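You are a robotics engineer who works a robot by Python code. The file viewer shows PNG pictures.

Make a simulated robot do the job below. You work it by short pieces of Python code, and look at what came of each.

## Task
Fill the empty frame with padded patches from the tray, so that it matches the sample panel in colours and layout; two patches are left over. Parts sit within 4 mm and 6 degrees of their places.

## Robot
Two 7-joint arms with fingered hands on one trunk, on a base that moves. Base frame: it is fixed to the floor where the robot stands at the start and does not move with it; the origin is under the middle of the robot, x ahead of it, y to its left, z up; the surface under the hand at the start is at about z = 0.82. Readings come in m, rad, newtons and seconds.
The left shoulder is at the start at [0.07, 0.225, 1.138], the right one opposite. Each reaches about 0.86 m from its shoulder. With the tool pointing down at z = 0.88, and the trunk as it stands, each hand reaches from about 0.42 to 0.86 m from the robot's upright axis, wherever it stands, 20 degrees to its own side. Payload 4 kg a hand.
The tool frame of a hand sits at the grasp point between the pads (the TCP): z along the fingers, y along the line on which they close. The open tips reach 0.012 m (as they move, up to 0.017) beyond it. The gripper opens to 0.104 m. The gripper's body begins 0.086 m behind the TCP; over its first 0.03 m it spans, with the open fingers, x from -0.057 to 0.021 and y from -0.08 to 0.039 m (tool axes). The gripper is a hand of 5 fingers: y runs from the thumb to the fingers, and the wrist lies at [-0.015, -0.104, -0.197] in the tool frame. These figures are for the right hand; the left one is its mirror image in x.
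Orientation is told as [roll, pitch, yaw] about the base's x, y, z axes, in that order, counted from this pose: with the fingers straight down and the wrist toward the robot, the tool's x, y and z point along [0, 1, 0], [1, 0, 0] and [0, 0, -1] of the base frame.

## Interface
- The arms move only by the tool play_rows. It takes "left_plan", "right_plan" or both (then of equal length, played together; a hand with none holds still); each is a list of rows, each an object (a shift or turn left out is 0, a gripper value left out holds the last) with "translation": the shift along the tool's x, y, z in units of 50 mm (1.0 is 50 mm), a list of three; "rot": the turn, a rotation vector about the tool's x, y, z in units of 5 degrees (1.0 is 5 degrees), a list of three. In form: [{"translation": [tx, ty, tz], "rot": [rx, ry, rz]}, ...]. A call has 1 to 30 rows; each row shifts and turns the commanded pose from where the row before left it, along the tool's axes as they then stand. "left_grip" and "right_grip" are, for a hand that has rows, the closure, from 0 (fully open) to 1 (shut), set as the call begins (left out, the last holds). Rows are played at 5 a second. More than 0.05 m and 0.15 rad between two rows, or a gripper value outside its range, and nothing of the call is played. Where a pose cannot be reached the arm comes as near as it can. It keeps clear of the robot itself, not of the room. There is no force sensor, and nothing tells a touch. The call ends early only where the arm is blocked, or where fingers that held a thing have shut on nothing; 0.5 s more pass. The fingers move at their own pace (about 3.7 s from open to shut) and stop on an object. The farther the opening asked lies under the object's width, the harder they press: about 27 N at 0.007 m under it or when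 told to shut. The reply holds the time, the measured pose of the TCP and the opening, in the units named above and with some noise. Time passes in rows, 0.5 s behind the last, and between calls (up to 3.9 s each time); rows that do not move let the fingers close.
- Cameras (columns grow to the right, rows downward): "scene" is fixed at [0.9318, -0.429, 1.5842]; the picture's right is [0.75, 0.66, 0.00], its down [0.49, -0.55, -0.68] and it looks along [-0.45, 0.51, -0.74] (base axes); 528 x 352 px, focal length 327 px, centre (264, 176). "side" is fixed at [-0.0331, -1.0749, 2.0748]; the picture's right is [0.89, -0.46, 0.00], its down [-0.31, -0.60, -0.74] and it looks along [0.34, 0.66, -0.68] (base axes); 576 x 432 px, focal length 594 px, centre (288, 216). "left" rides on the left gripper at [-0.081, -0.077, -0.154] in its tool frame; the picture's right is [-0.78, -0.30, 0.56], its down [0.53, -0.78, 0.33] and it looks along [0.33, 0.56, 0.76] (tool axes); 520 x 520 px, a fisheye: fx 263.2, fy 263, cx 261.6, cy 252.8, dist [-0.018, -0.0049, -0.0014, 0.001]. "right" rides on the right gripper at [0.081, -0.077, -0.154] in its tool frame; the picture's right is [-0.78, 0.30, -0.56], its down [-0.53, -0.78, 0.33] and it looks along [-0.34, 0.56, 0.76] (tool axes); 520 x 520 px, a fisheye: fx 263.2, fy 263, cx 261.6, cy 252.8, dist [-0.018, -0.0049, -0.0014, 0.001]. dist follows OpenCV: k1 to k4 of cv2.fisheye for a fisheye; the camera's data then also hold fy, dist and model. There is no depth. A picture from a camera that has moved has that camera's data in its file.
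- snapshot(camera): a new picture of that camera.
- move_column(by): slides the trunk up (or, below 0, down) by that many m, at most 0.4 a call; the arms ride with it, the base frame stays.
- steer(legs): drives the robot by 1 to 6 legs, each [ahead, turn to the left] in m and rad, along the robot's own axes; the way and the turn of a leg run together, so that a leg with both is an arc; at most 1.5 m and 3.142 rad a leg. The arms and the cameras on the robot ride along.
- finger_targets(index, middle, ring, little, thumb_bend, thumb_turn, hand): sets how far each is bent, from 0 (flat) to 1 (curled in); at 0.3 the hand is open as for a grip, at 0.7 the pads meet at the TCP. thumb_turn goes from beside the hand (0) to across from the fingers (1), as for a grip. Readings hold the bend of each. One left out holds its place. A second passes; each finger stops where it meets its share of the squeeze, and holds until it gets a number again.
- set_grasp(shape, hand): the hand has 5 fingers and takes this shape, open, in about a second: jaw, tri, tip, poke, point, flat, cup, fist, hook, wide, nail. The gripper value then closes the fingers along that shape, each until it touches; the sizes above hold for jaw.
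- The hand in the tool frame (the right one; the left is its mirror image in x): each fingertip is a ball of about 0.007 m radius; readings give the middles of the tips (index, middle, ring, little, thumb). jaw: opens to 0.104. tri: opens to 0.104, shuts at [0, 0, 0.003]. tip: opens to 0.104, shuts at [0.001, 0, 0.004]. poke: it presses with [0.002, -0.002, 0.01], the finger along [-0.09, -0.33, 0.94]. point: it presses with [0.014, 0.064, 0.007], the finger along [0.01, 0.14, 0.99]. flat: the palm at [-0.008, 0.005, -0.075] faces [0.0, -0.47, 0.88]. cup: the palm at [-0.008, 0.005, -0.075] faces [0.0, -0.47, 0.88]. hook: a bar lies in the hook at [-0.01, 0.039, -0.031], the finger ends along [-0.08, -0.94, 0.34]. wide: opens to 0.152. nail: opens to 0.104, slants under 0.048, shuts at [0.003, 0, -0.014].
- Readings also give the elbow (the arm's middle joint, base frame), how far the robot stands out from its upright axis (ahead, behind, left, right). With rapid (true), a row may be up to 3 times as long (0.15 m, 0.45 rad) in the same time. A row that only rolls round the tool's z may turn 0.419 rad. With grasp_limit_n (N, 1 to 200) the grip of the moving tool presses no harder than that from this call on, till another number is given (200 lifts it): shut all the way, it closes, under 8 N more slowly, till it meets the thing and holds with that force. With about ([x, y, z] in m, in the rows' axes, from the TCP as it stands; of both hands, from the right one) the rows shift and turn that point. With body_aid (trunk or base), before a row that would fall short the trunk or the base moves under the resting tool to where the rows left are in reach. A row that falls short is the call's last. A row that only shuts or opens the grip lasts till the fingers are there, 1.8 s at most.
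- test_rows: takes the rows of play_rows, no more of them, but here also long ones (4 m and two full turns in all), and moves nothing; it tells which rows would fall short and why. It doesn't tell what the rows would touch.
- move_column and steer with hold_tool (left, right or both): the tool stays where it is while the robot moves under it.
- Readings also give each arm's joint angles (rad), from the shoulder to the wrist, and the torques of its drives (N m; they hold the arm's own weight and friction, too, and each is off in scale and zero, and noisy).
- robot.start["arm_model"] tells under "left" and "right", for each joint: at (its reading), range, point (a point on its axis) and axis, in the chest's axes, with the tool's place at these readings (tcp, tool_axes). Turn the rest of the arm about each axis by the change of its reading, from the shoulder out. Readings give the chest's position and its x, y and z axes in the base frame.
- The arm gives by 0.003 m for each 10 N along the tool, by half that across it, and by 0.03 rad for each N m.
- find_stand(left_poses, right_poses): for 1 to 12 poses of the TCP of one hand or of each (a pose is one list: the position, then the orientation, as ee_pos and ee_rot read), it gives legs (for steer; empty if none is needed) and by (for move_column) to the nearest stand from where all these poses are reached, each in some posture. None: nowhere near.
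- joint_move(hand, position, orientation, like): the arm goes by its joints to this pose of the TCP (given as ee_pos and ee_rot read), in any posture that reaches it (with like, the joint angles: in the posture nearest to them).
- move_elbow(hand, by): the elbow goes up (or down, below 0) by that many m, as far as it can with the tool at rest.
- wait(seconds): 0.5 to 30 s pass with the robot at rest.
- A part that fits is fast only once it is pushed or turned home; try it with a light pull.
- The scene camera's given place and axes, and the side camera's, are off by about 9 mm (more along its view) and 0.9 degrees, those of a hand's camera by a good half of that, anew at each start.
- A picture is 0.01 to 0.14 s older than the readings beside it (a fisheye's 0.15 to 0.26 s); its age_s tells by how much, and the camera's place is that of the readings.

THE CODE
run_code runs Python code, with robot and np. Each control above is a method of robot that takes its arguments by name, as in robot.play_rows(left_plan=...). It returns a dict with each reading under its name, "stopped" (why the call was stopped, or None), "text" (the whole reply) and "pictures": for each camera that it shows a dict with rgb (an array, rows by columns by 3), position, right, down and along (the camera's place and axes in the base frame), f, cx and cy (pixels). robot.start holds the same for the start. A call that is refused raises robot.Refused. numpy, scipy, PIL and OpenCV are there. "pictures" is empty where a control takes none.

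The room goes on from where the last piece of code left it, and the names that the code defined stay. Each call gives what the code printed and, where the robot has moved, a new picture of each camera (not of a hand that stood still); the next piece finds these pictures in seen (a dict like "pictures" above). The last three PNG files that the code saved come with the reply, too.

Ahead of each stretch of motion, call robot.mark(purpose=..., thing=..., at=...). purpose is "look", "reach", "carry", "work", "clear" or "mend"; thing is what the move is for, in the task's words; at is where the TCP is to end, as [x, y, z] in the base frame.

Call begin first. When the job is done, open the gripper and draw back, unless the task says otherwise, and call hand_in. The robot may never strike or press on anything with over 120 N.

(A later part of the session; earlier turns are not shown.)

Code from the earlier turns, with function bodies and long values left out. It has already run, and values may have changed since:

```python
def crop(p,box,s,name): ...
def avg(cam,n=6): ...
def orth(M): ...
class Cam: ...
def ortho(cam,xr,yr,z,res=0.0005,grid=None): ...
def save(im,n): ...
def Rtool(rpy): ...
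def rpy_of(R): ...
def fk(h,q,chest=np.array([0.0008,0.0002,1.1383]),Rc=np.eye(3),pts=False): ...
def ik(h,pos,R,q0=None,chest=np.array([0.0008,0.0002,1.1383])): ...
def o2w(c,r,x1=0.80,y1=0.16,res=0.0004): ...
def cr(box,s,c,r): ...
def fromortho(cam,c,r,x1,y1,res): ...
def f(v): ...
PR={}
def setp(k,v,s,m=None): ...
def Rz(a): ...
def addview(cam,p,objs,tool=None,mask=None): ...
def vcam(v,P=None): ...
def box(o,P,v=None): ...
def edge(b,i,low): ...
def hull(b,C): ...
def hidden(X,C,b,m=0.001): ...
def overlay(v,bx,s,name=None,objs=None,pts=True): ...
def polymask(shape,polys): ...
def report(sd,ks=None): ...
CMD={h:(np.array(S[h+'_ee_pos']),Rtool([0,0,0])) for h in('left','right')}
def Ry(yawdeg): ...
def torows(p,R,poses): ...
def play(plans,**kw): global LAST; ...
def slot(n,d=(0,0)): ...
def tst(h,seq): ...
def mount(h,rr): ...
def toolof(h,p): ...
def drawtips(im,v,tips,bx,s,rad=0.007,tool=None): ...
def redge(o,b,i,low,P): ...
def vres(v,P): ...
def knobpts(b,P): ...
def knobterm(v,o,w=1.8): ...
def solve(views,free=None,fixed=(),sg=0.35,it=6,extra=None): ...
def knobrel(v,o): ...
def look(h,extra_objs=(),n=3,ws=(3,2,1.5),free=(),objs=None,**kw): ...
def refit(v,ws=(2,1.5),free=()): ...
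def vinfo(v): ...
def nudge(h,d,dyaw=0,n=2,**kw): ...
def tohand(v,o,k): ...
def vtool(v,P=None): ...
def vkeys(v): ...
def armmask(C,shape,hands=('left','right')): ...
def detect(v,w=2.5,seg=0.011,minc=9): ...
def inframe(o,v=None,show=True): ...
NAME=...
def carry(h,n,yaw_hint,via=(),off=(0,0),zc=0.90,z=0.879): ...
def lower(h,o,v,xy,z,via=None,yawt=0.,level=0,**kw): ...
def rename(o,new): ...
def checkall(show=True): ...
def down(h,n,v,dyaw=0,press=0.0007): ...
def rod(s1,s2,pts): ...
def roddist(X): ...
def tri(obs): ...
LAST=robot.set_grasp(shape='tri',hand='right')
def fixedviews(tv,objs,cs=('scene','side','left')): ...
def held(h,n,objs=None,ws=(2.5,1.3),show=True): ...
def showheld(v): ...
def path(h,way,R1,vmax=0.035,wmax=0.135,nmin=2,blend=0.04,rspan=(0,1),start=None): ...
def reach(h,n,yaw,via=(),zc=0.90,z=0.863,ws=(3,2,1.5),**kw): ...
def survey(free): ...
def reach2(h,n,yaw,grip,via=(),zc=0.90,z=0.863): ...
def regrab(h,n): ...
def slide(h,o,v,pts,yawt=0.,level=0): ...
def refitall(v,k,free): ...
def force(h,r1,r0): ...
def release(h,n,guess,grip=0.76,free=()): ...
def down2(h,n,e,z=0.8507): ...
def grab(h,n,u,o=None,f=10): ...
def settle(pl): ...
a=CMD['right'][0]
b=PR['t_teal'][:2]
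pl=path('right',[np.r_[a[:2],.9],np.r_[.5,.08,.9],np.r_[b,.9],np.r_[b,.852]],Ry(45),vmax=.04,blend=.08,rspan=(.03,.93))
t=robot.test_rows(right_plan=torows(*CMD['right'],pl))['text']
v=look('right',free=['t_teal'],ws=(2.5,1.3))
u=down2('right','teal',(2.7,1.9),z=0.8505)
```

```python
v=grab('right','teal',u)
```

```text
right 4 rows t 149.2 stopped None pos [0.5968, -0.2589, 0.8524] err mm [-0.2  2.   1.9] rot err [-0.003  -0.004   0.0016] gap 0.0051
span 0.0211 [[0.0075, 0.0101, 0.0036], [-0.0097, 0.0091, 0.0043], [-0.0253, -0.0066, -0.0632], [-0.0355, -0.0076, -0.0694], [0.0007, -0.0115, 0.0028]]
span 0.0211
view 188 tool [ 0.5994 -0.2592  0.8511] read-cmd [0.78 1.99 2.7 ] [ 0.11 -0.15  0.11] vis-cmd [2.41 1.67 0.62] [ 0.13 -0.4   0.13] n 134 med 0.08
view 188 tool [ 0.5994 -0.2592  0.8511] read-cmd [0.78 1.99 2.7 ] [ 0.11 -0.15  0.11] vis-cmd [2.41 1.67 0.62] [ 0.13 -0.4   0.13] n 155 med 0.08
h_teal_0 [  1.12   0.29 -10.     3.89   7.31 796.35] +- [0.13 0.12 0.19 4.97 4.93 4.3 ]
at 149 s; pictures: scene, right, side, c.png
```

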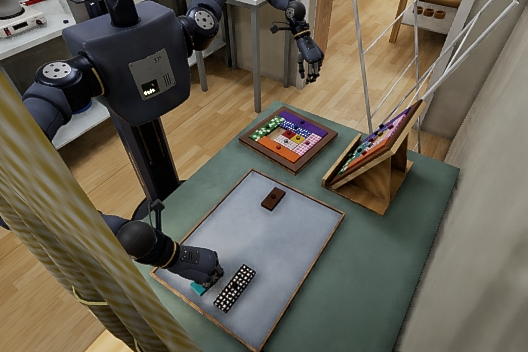

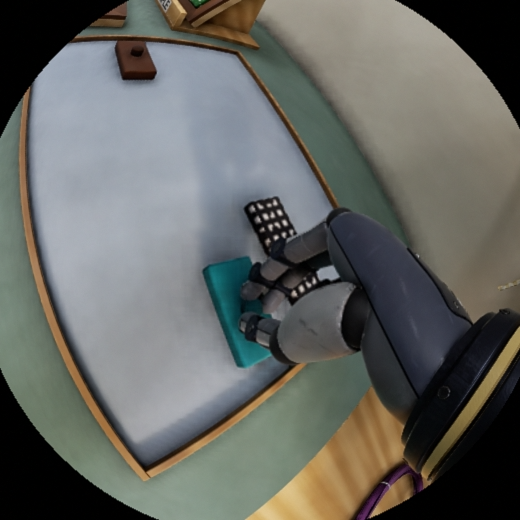

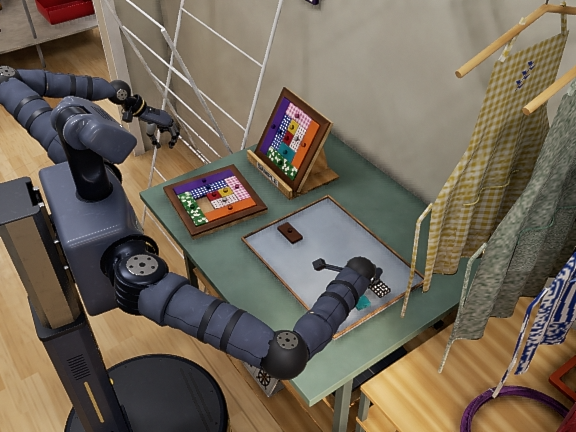

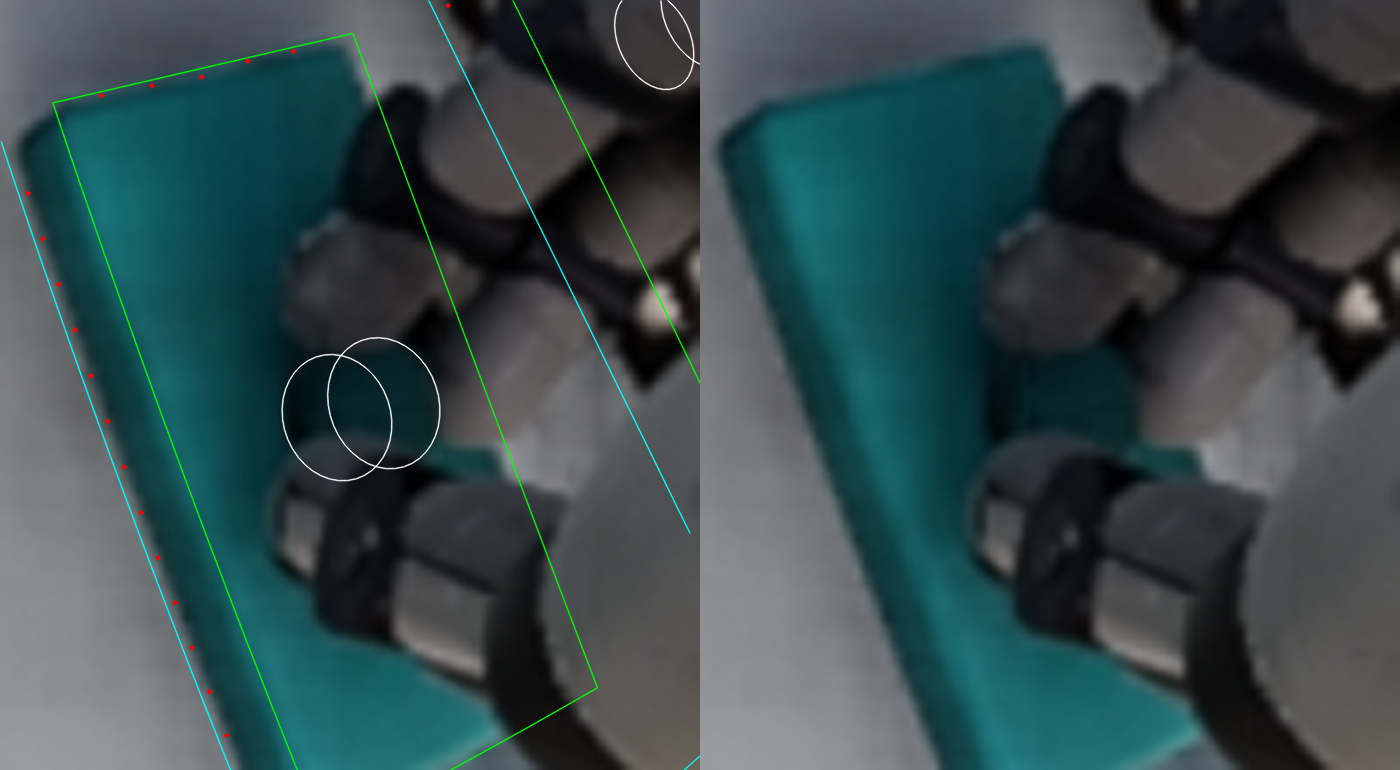

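```python
v,k=carry('right','teal',46,via=[(0.47,0.04)],off=(-1.4,0.0),z=0.880); r0=LAST
```

```text
yaw 45.438693249926644
right 23 rows t 153.9 stopped None pos [0.372, 0.2629, 0.8798] err mm [ 0.7  0.7 -0.2] rot err [-0.002  -0.002   0.0009] gap 0.005
[[0.0075, 0.0101, 0.0036], [-0.0097, 0.0091, 0.0043], [-0.0253, -0.0041, -0.0666], [-0.0371, -0.0061, -0.071], [0.0007, -0.0115, 0.0028]] [11.24, -2.93, 8.6, 3.22, -0.43, 0.41, -0.04]
view 189 tool [0.3725 0.2629 0.8797] read-cmd [-0.01  0.14  0.34] [ 0.07 -0.18  0.12] vis-cmd [ 1.17  0.71 -0.27] [ 0.06 -0.21 -0.04] n 169 med 0.15
h_teal_1 bottom centre [-40.57 -18.96  18.81] yaw 0.19 tilt [ 0.1 -0.1] x [-60.4 -20.7] y [-58.7  20.8] z [18.7 18.9] wall 100.20
h_teal_1 [  1.2    0.79  -9.78   3.25   8.63 798.63] +- [ 0.13  0.17  0.29 14.99 13.72  6.48]
h_teal_1 bottom centre [-40.6  -18.93  18.7 ] yaw 0.09 tilt [0.3 0.2] x [-60.4 -20.8] y [-58.7  20.8] z [18.5 18.9] wall 100.20
at 154 s; pictures: scene, right, side, a.png, b.png
```

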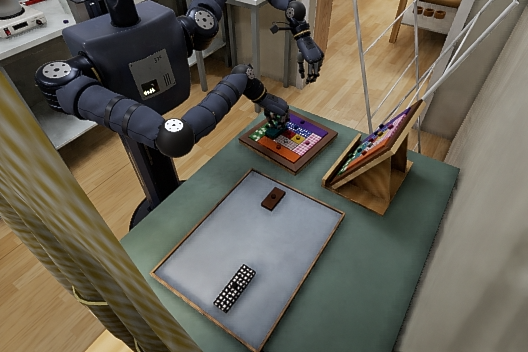

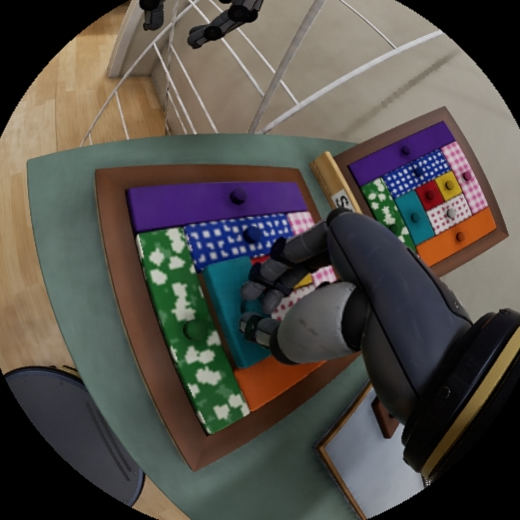

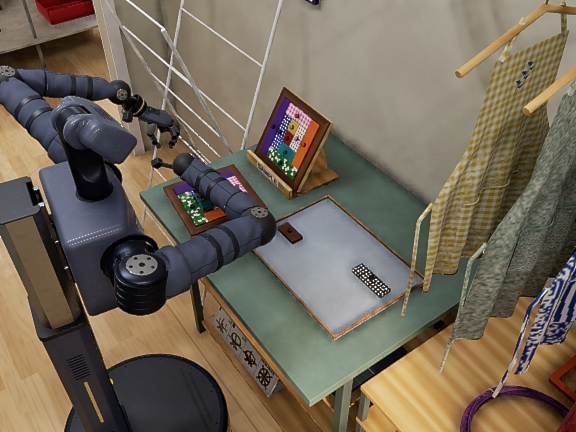

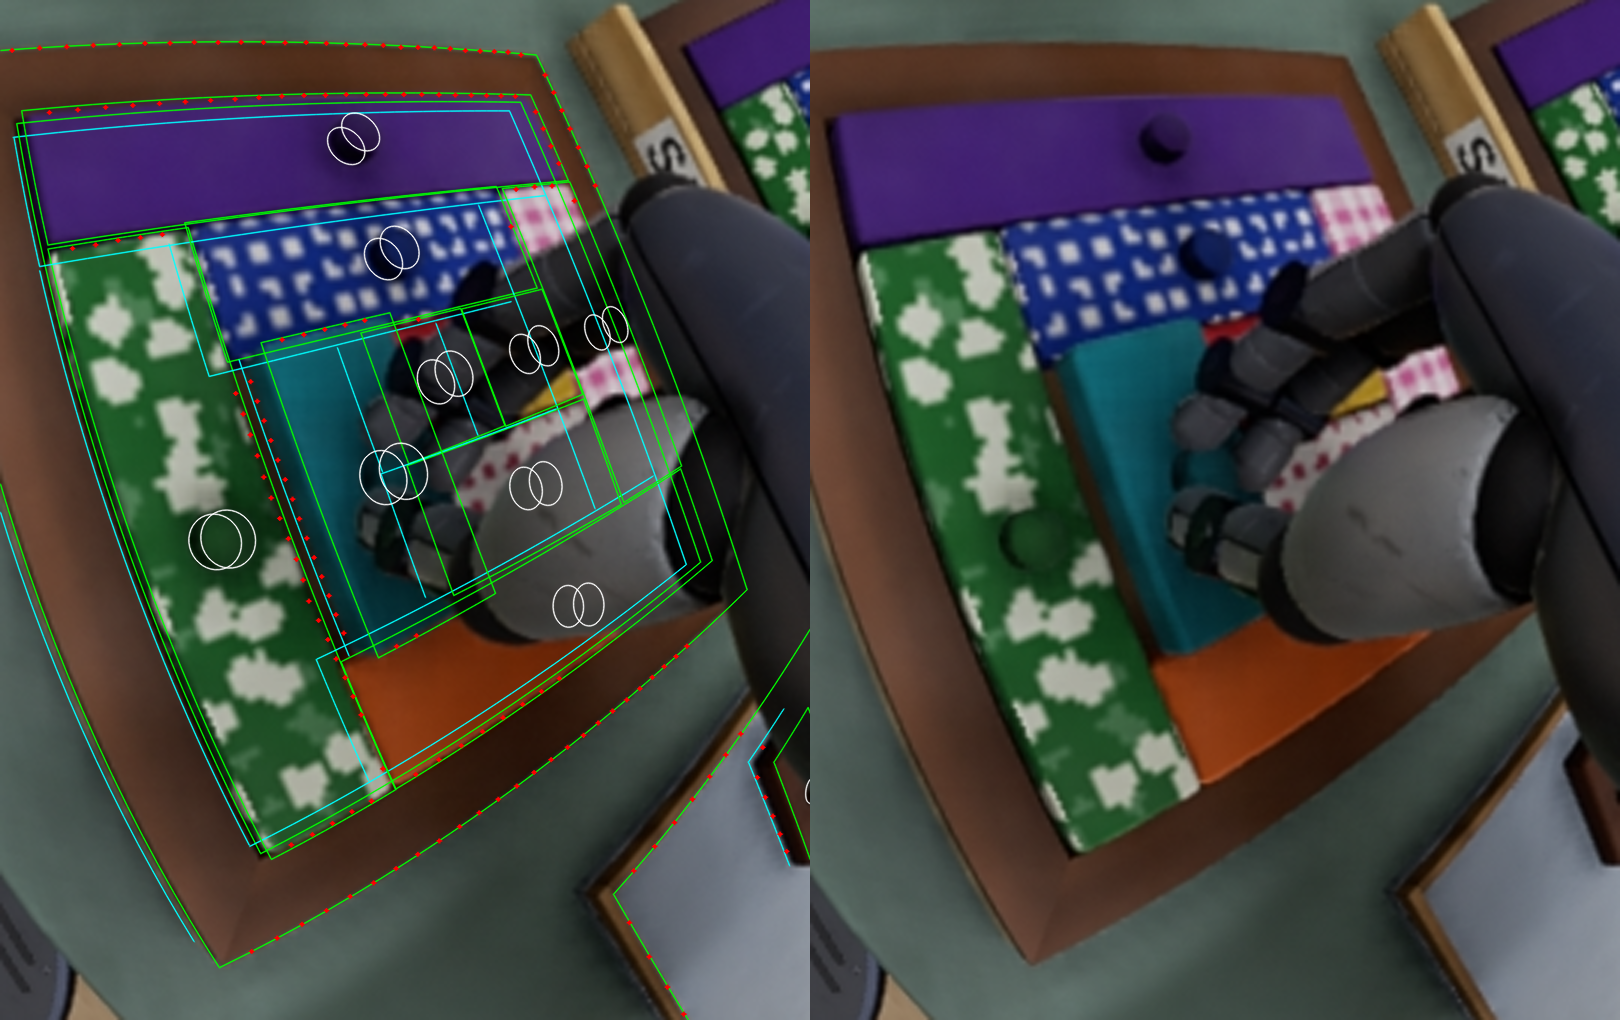

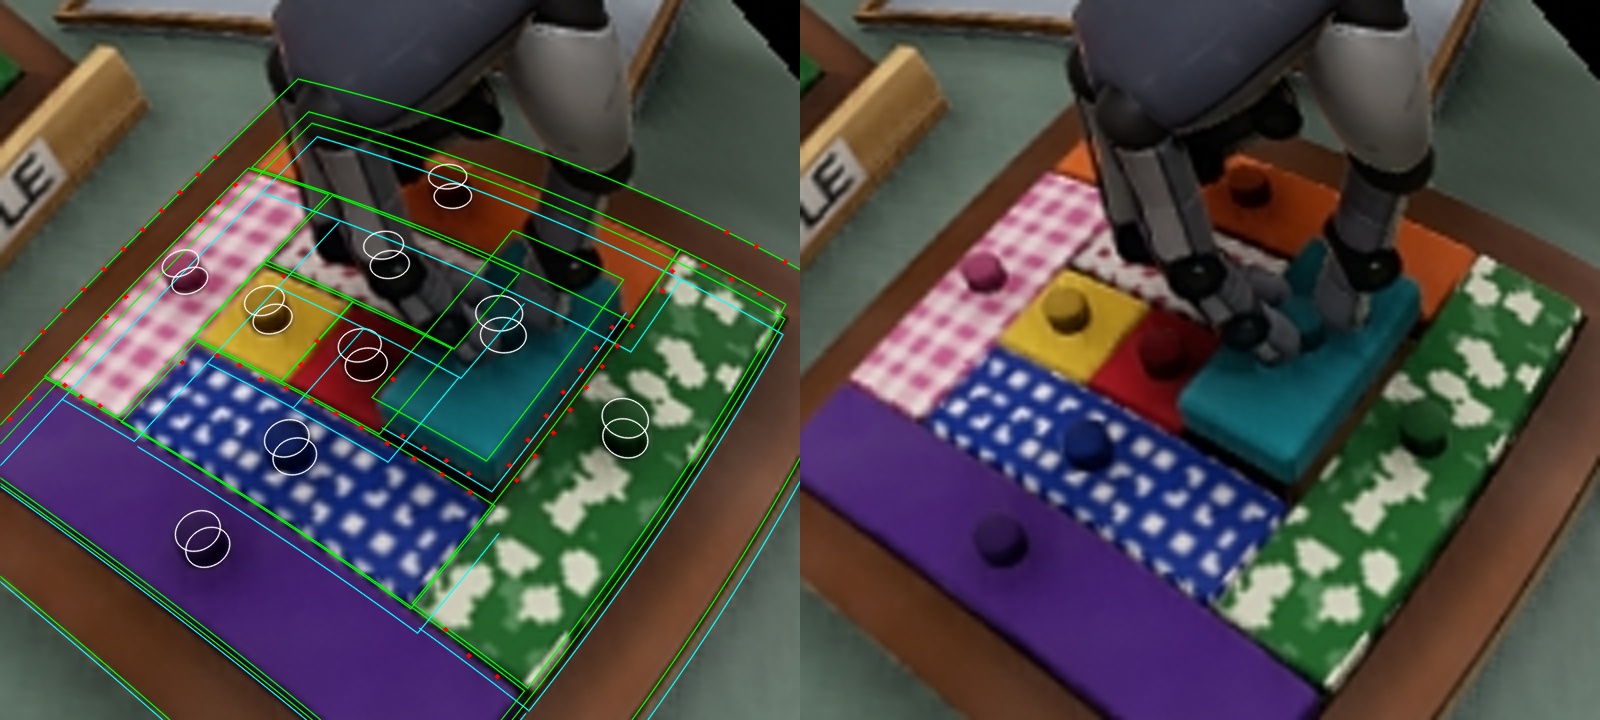

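```python
r=slide('right',k,v,[(-40.3,-19.6,16.5),(-40.3,-19.6,13.5),(-40.3,-19.6,10.5)],yawt=0.0)
print(force('right',r,r0), r['right_fingertips'])
v,k=held('right','teal',ws=(2,1.2))
```

```text
right 5 rows t 155.0 stopped None pos [0.3715, 0.263, 0.8733] err mm [-0.1  1.5  1.5] rot err [-0.002  -0.004   0.0026] gap 0.005
[11.39, -3.9, 8.68, 2.81, -0.37, 0.19, -0.09]
[-0.3 -1.   0.6] [[0.0075, 0.0101, 0.0036], [-0.0097, 0.0091, 0.0043], [-0.0253, -0.0041, -0.0666], [-0.0371, -0.0061, -0.071], [0.0007, -0.0115, 0.0028]]
view 193 tool [0.3725 0.2616 0.8718] read-cmd [0.4  0.97 0.65] [ 0.07 -0.18  0.26] vis-cmd [ 0.9   0.13 -0.03] [ 0.07 -0.36  0.09] n 145 med 0.14
h_teal_2 bottom centre [-40.42 -20.4   10.67] yaw 0.09 tilt [-0.2  0.1] x [-60.2 -20.7] y [-60.1  19.3] z [10.5 10.8] wall 100.20
h_teal_2 [  1.17   0.48  -9.82   0.12   3.04 796.84] +- [ 0.55  0.42  0.32 19.65 17.41 11.8 ]
h_teal_2 bottom centre [-40.2 -20.4  10.7] yaw 0.03 tilt [-0.2  0.1] x [-59.9 -20.5] y [-60.1  19.3] z [10.6 10.8] wall 100.20
at 155 s; pictures: scene, right, side, a.png, b.png
```

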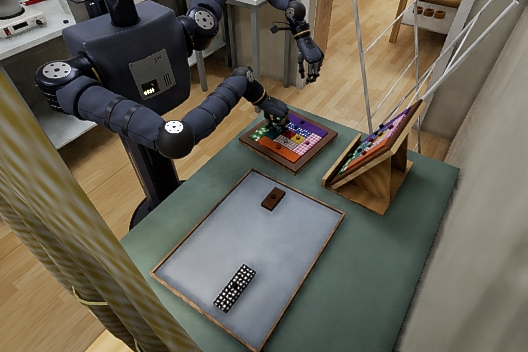

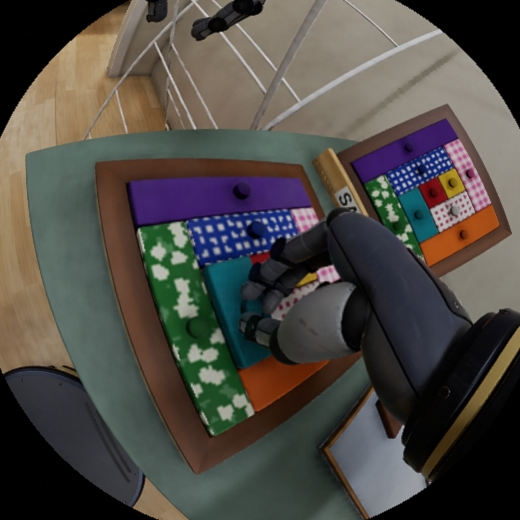

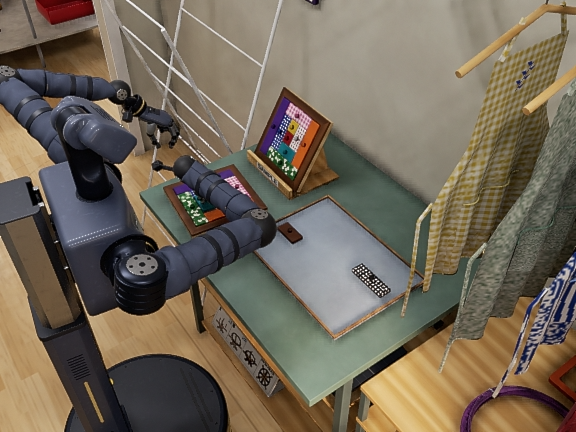

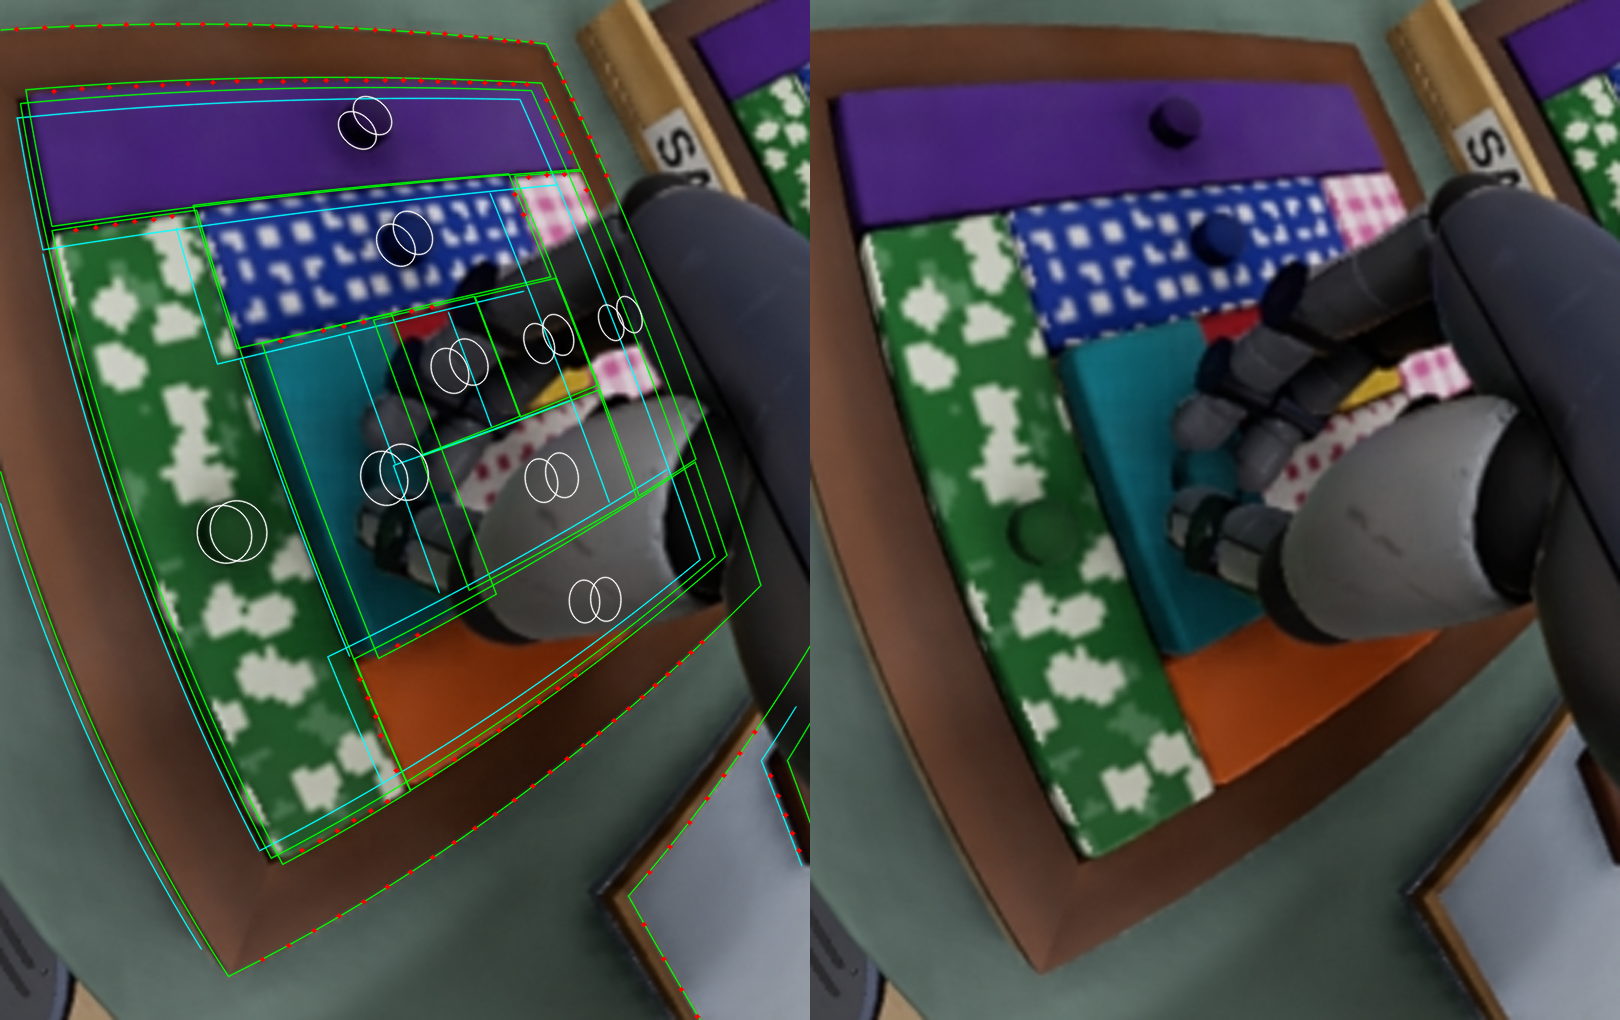

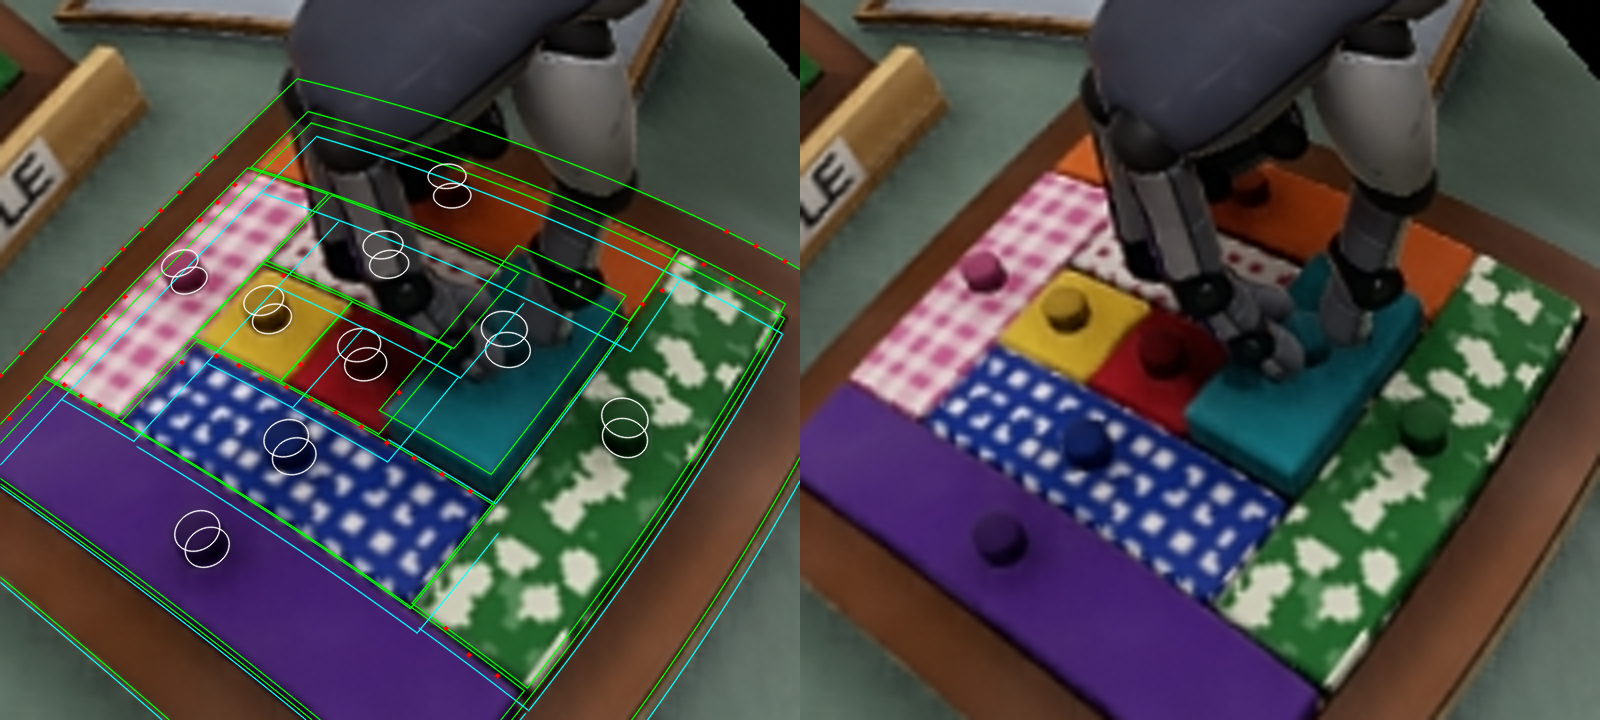

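```python
r=slide('right',k,v,[(-40.2,-20.0,7),(-40.2,-19.9,3.5),(-40.2,-19.9,0.5)],yawt=0.0)
print(force('right',r,r0), r['right_fingertips'])
v,k=held('right','teal',ws=(2,1.2))
```

```text
right 5 rows t 156.2 stopped None pos [0.3725, 0.2619, 0.8623] err mm [ 0.9 -0.1  0.7] rot err [-0.002 -0.002  0.003] gap 0.005
[11.32, -5.27, 8.67, 3.19, -0.34, 0.5, -0.09]
[-1.   0.4  0.7] [[0.0075, 0.0101, 0.0036], [-0.0097, 0.0091, 0.0043], [-0.0253, -0.0041, -0.0666], [-0.0371, -0.0061, -0.071], [0.0007, -0.0115, 0.0028]]
view 197 tool [0.3729 0.2625 0.861 ] read-cmd [1.49 1.97 1.09] [ 0.05 -0.1   0.3 ] vis-cmd [ 1.26  0.52 -0.59] [-0.01 -0.29  0.06] n 125 med 0.13
h_teal_3 bottom centre [-39.85 -19.55  -0.25] yaw 0.62 tilt [-0.3  0. ] x [-60.  -19.7] y [-59.5  20.4] z [-0.4 -0.1] wall 100.20
h_teal_3 [  1.15   0.46 -10.     0.26   0.48 808.25] +- [ 0.79  0.77  0.4  19.74 19.62 36.65]
h_teal_3 bottom centre [-39.85 -19.55  -0.25] yaw 0.62 tilt [-0.3  0. ] x [-60.  -19.7] y [-59.5  20.4] z [-0.4 -0.1] wall 100.20
at 156 s; pictures: scene, right, side, a.png, b.png
```

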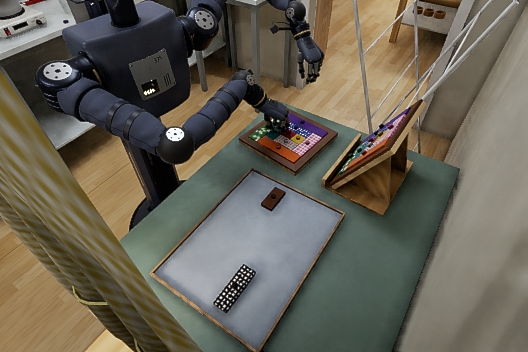

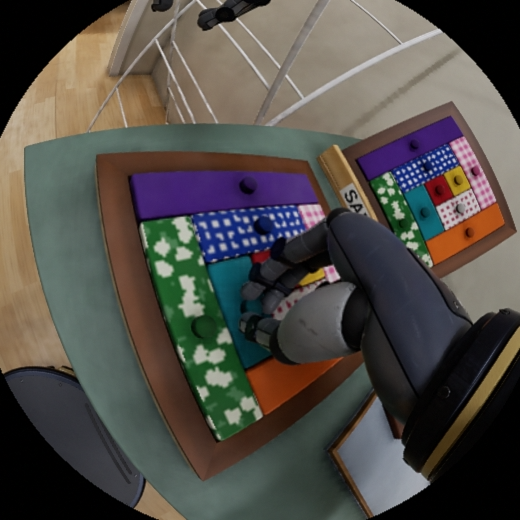

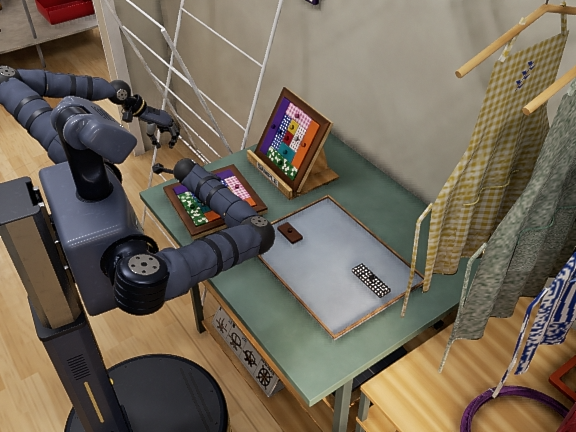

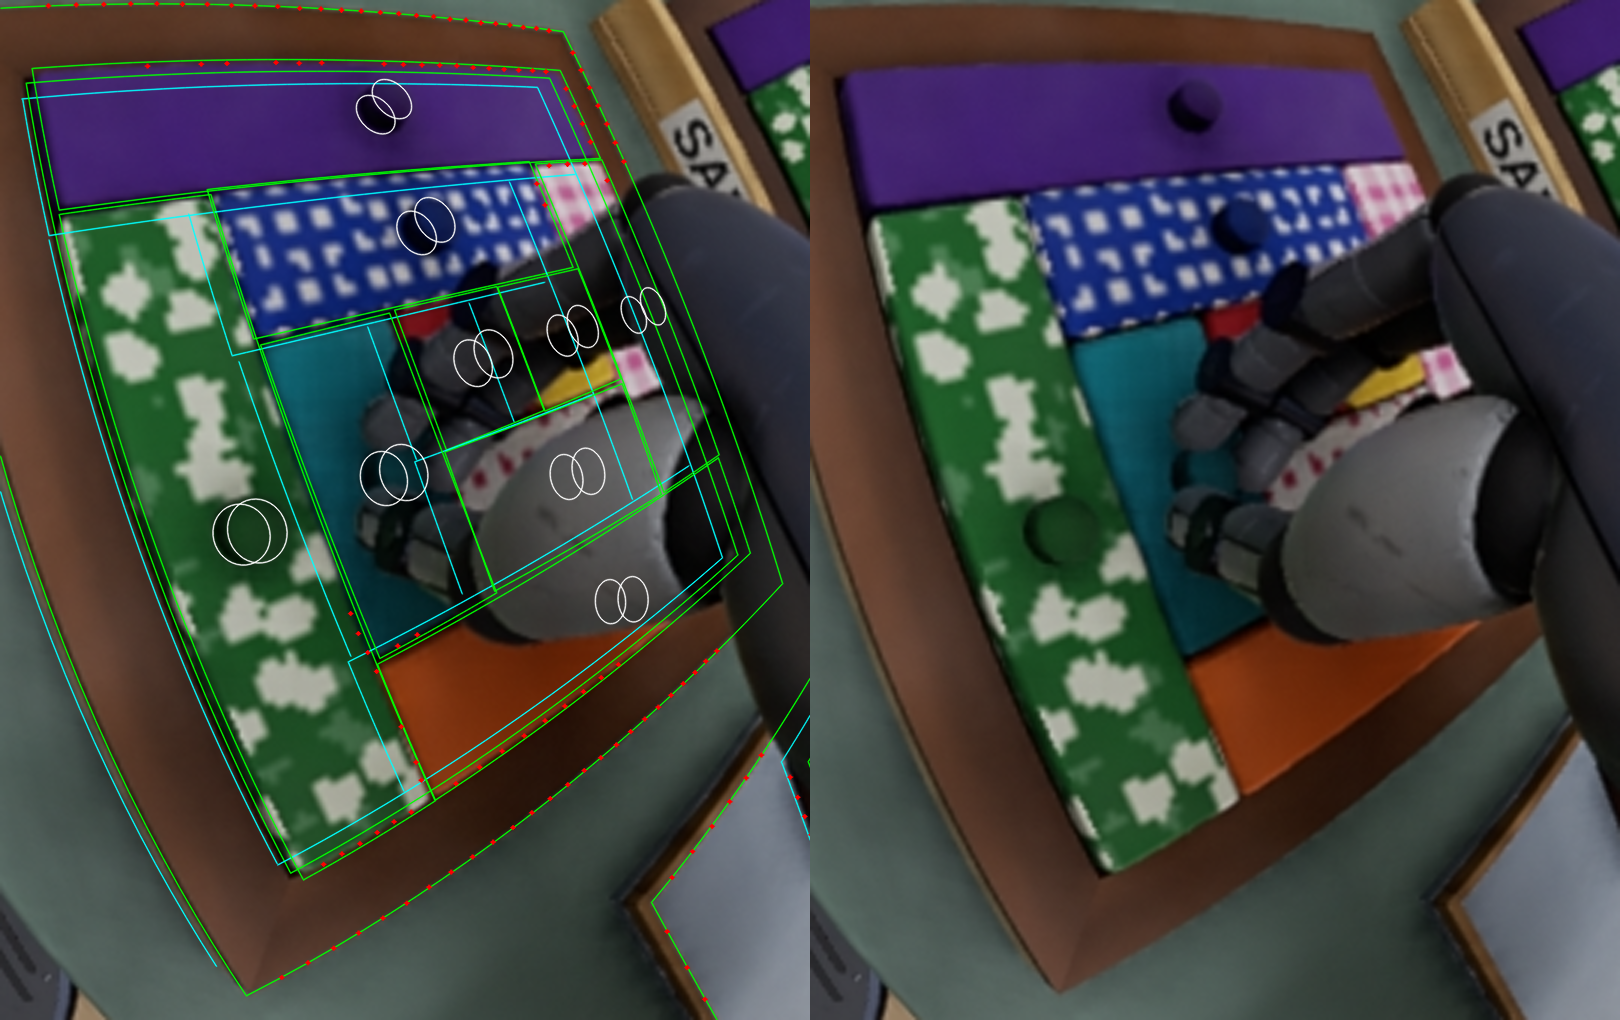

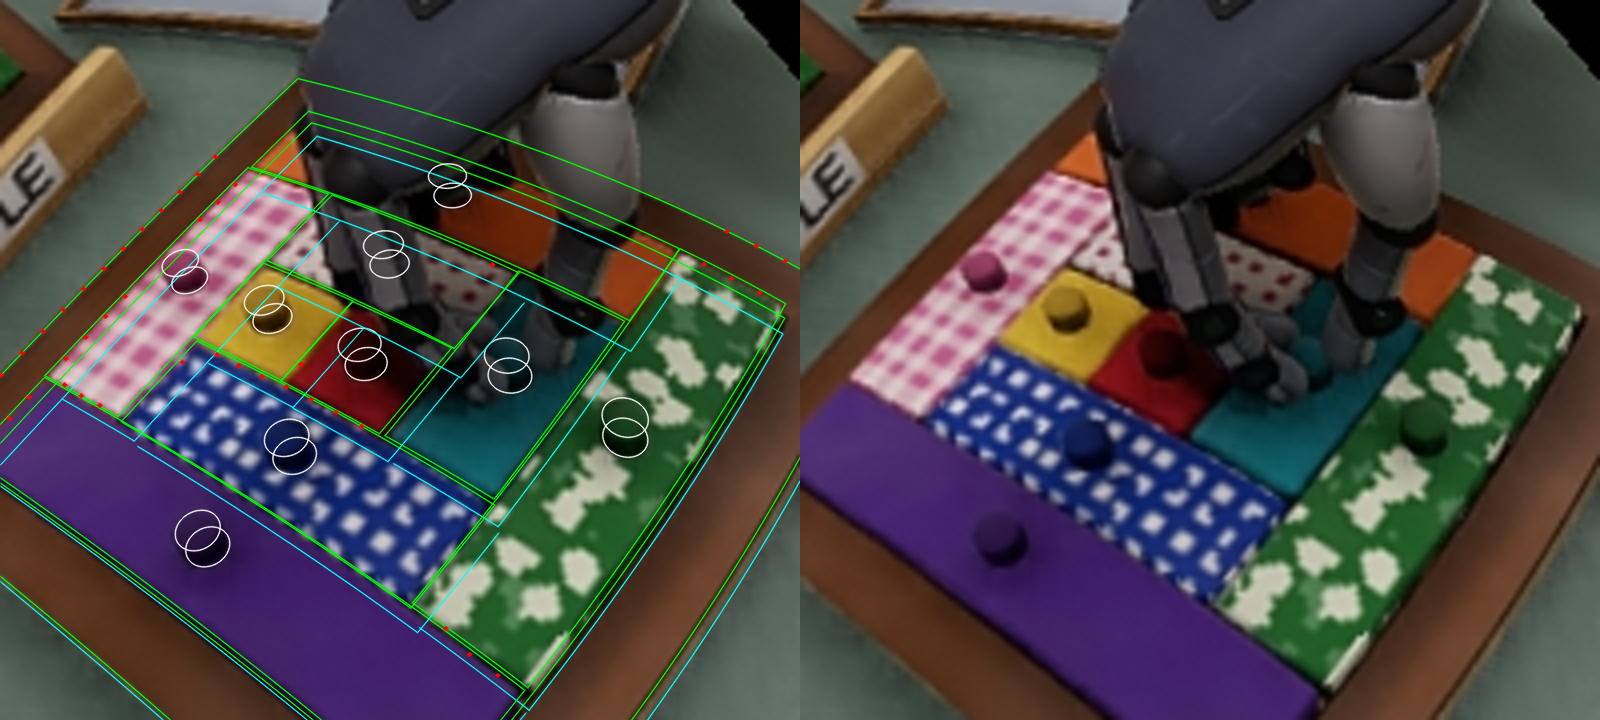

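```python
u=release('right','teal',(-40,-19.7,0.2))
```

```text
right 1 rows t 158.0 stopped None pos [0.3724, 0.2621, 0.8623] err mm [0.8 0.1 0.7] rot err [ 0.    -0.002  0.003] gap 0.023
[[0.0078, 0.0186, 0.0037], [-0.0084, 0.0202, 0.0039], [-0.0251, -0.007, -0.056], [-0.0372, -0.0079, -0.0632], [0.0, -0.0205, 0.0028]]
view 201 tool [0.3729 0.2627 0.8609] read-cmd [1.38 2.01 1.08] [ 0.06 -0.09  0.32] vis-cmd [ 1.29  0.68 -0.74] [ 0.02 -0.31  0.08] n 143 med 0.14
f_teal bottom centre [-39.77 -19.6    0.  ] yaw 0.47 tilt [0. 0.] x [-59.8 -19.7] y [-59.5  20.3] z [0. 0.] wall 100.20
[0.0002 0.0011 0.0096]
at 158 s; pictures: scene, right, side, a.png, b.png
```

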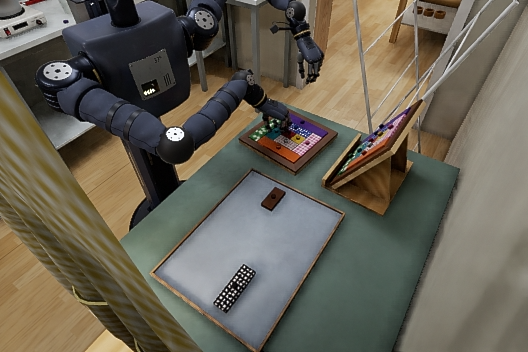

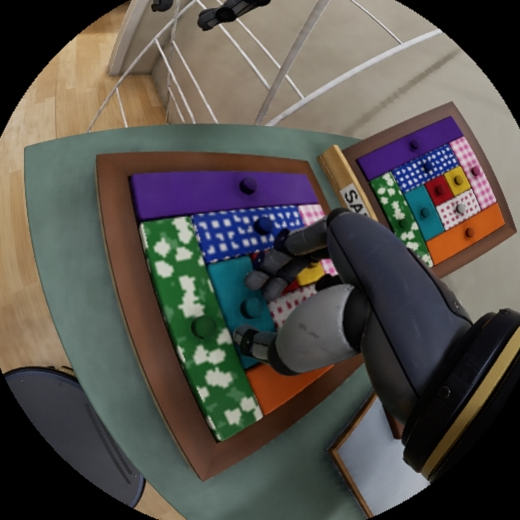

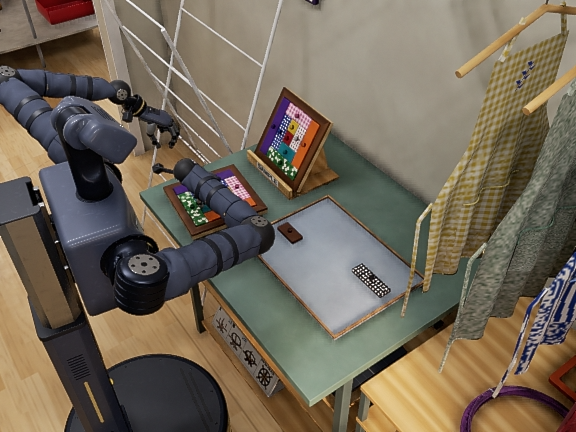

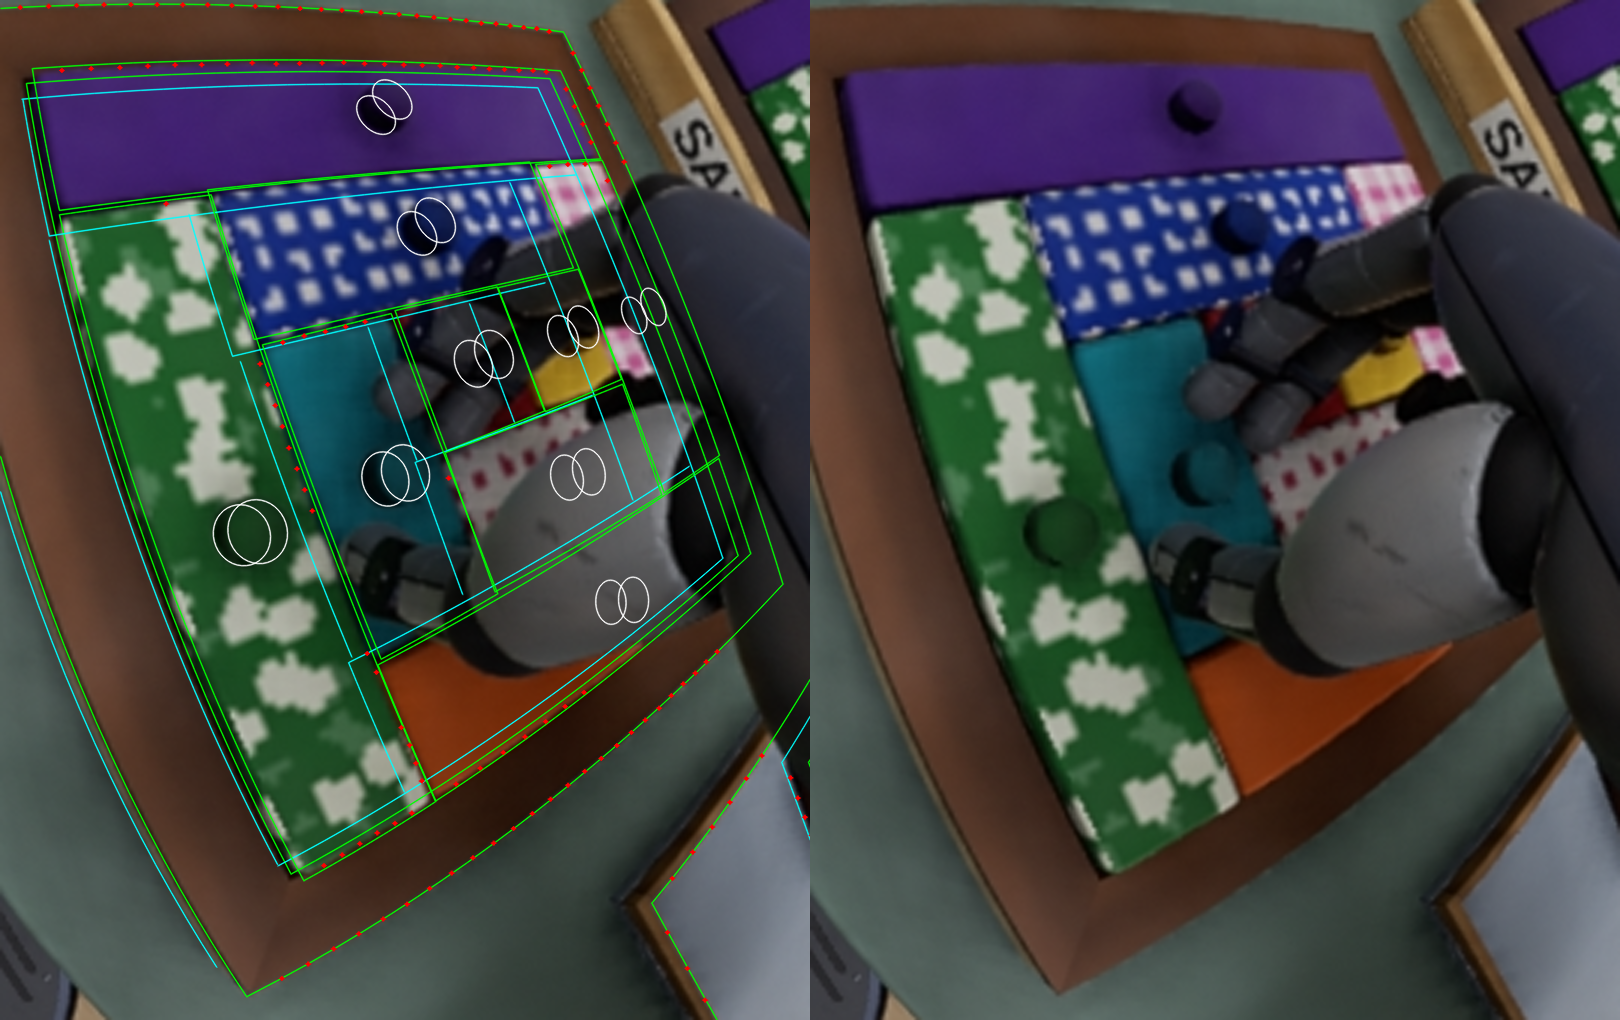

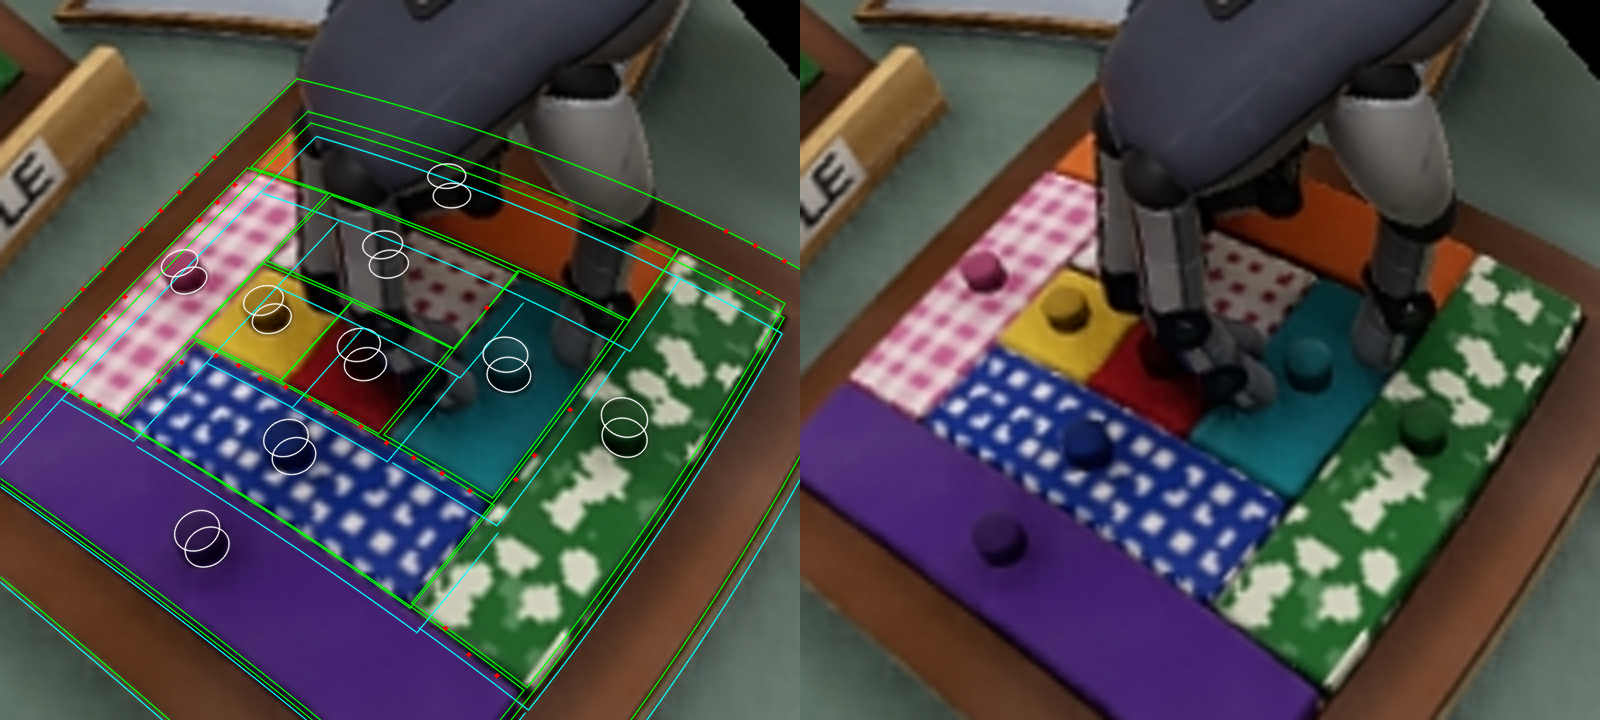

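```python
a,Ra=CMD['right']; end=np.array([0.45,0.04,0.98])
pl0=[(a+[0,0,.003],Ra),(a+[0,0,.010],Ra),(a+[0,0,.024],Ra)]
pl1=path('right',[a+[0,0,.07],end],Ry(45),vmax=.03,blend=.04,start=pl0[-1])
t=robot.test_rows(right_plan=torows(a,Ra,pl0+pl1))['text']; print(len(pl1),t)
if t.startswith('every row'):
    robot.mark(purpose='clear',thing=NAME['teal'],at=end.tolist())
    play({'right':pl0})
    r=play({'right':pl1,'left':[CMD['left']]*len(pl1)},right_grip=0.2,left_grip=0.2)
    print(r['text'])
```

```text
13 every row is in reach
right fingertips at the last pose, as now bent (base frame): [[0.458, 0.059, 0.977], [0.47, 0.048, 0.977], [0.462, 0.017, 1.037], [0.47, 0.008, 1.044], [0.436, 0.026, 0.978]]
right 3 rows t 159.1 stopped None pos [0.372, 0.2612, 0.8866] err mm [ 0.4 -0.8  1. ] rot err [ 0.    -0.002  0.003] gap 0.023
right 13 rows t 162.1 stopped None pos [0.4492, 0.0385, 0.9821] err mm [-0.8 -1.5  2.1] rot err [0.     0.002  0.0006] gap 0.083
left 13 rows t 162.1 stopped None pos [0.331, 0.4794, 0.9489] err mm [ 1.  -0.6 -1.1] rot err [ 0.     -0.005   0.0018] gap 0.0826
time_s: 162.1
left_ee_pos: [0.331, 0.4794, 0.9489]
left_ee_rot: [0.0, -0.005, -0.26]
left_finger_gap: 0.0826
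left_shape: tri
left_bend: [0.38, 0.38, 0.95, 0.96, 0.39, 0.99]
left_fingertips: [[-0.0093, 0.0498, 0.0041], [0.0082, 0.0482, 0.0042], [0.0256, -0.0067, -0.0556], [0.037, -0.0076, -0.0615], [-0.0008, -0.049, 0.0034]]
left_joint angles: [0.85, 2.182, -1.166, 2.159, 2.07, -0.565, -0.431]
left_joint torques: [0.49, 8.27, 5.4, -1.67, 0.21, 0.99, -0.02]
left_elbow: [-0.0554, 0.5042, 1.2617]
right_ee_pos: [0.4492, 0.0385, 0.9821]
right_ee_rot: [0.0, 0.002, 0.786]
right_finger_gap: 0.083
right_shape: tri
right_bend: [0.38, 0.38, 0.95, 0.96, 0.39, 0.99]
right_fingertips: [[0.0092, 0.0484, 0.0041], [-0.0084, 0.0481, 0.004], [-0.0253, -0.0065, -0.0544], [-0.0358, -0.0093, -0.0607], [-0.0001, -0.0504, 0.0033]]
right_joint angles: [1.522, 0.454, -1.382, 2.054, 1.136, -1.292, 0.84]
right_joint torques: [12.34, -0.64, 8.47, 0.77, -0.21, 0.52, -0.05]
right_elbow: [0.3756, -0.3516, 1.1272]
left joints allow a turn about the tool's z of: [2.094, -0.175]
right joints allow a turn about the tool's z of: [2.618, -3.491]
trunk travel left (down, up): [-0.633, 0.307]
robot x, y, heading: [0.0019, -0.0012, -0.003]
stands out: [0.514, 0.27, 0.578, 0.417]
chest position: [0.0011, -0.0006, 1.1375]
chest axes: [[1.0, 0.0, 0.0], [0.0, 1.0, -0.0002], [0.0, 0.0002, 1.0]]
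at 162 s; pictures: scene, right, left, side
```

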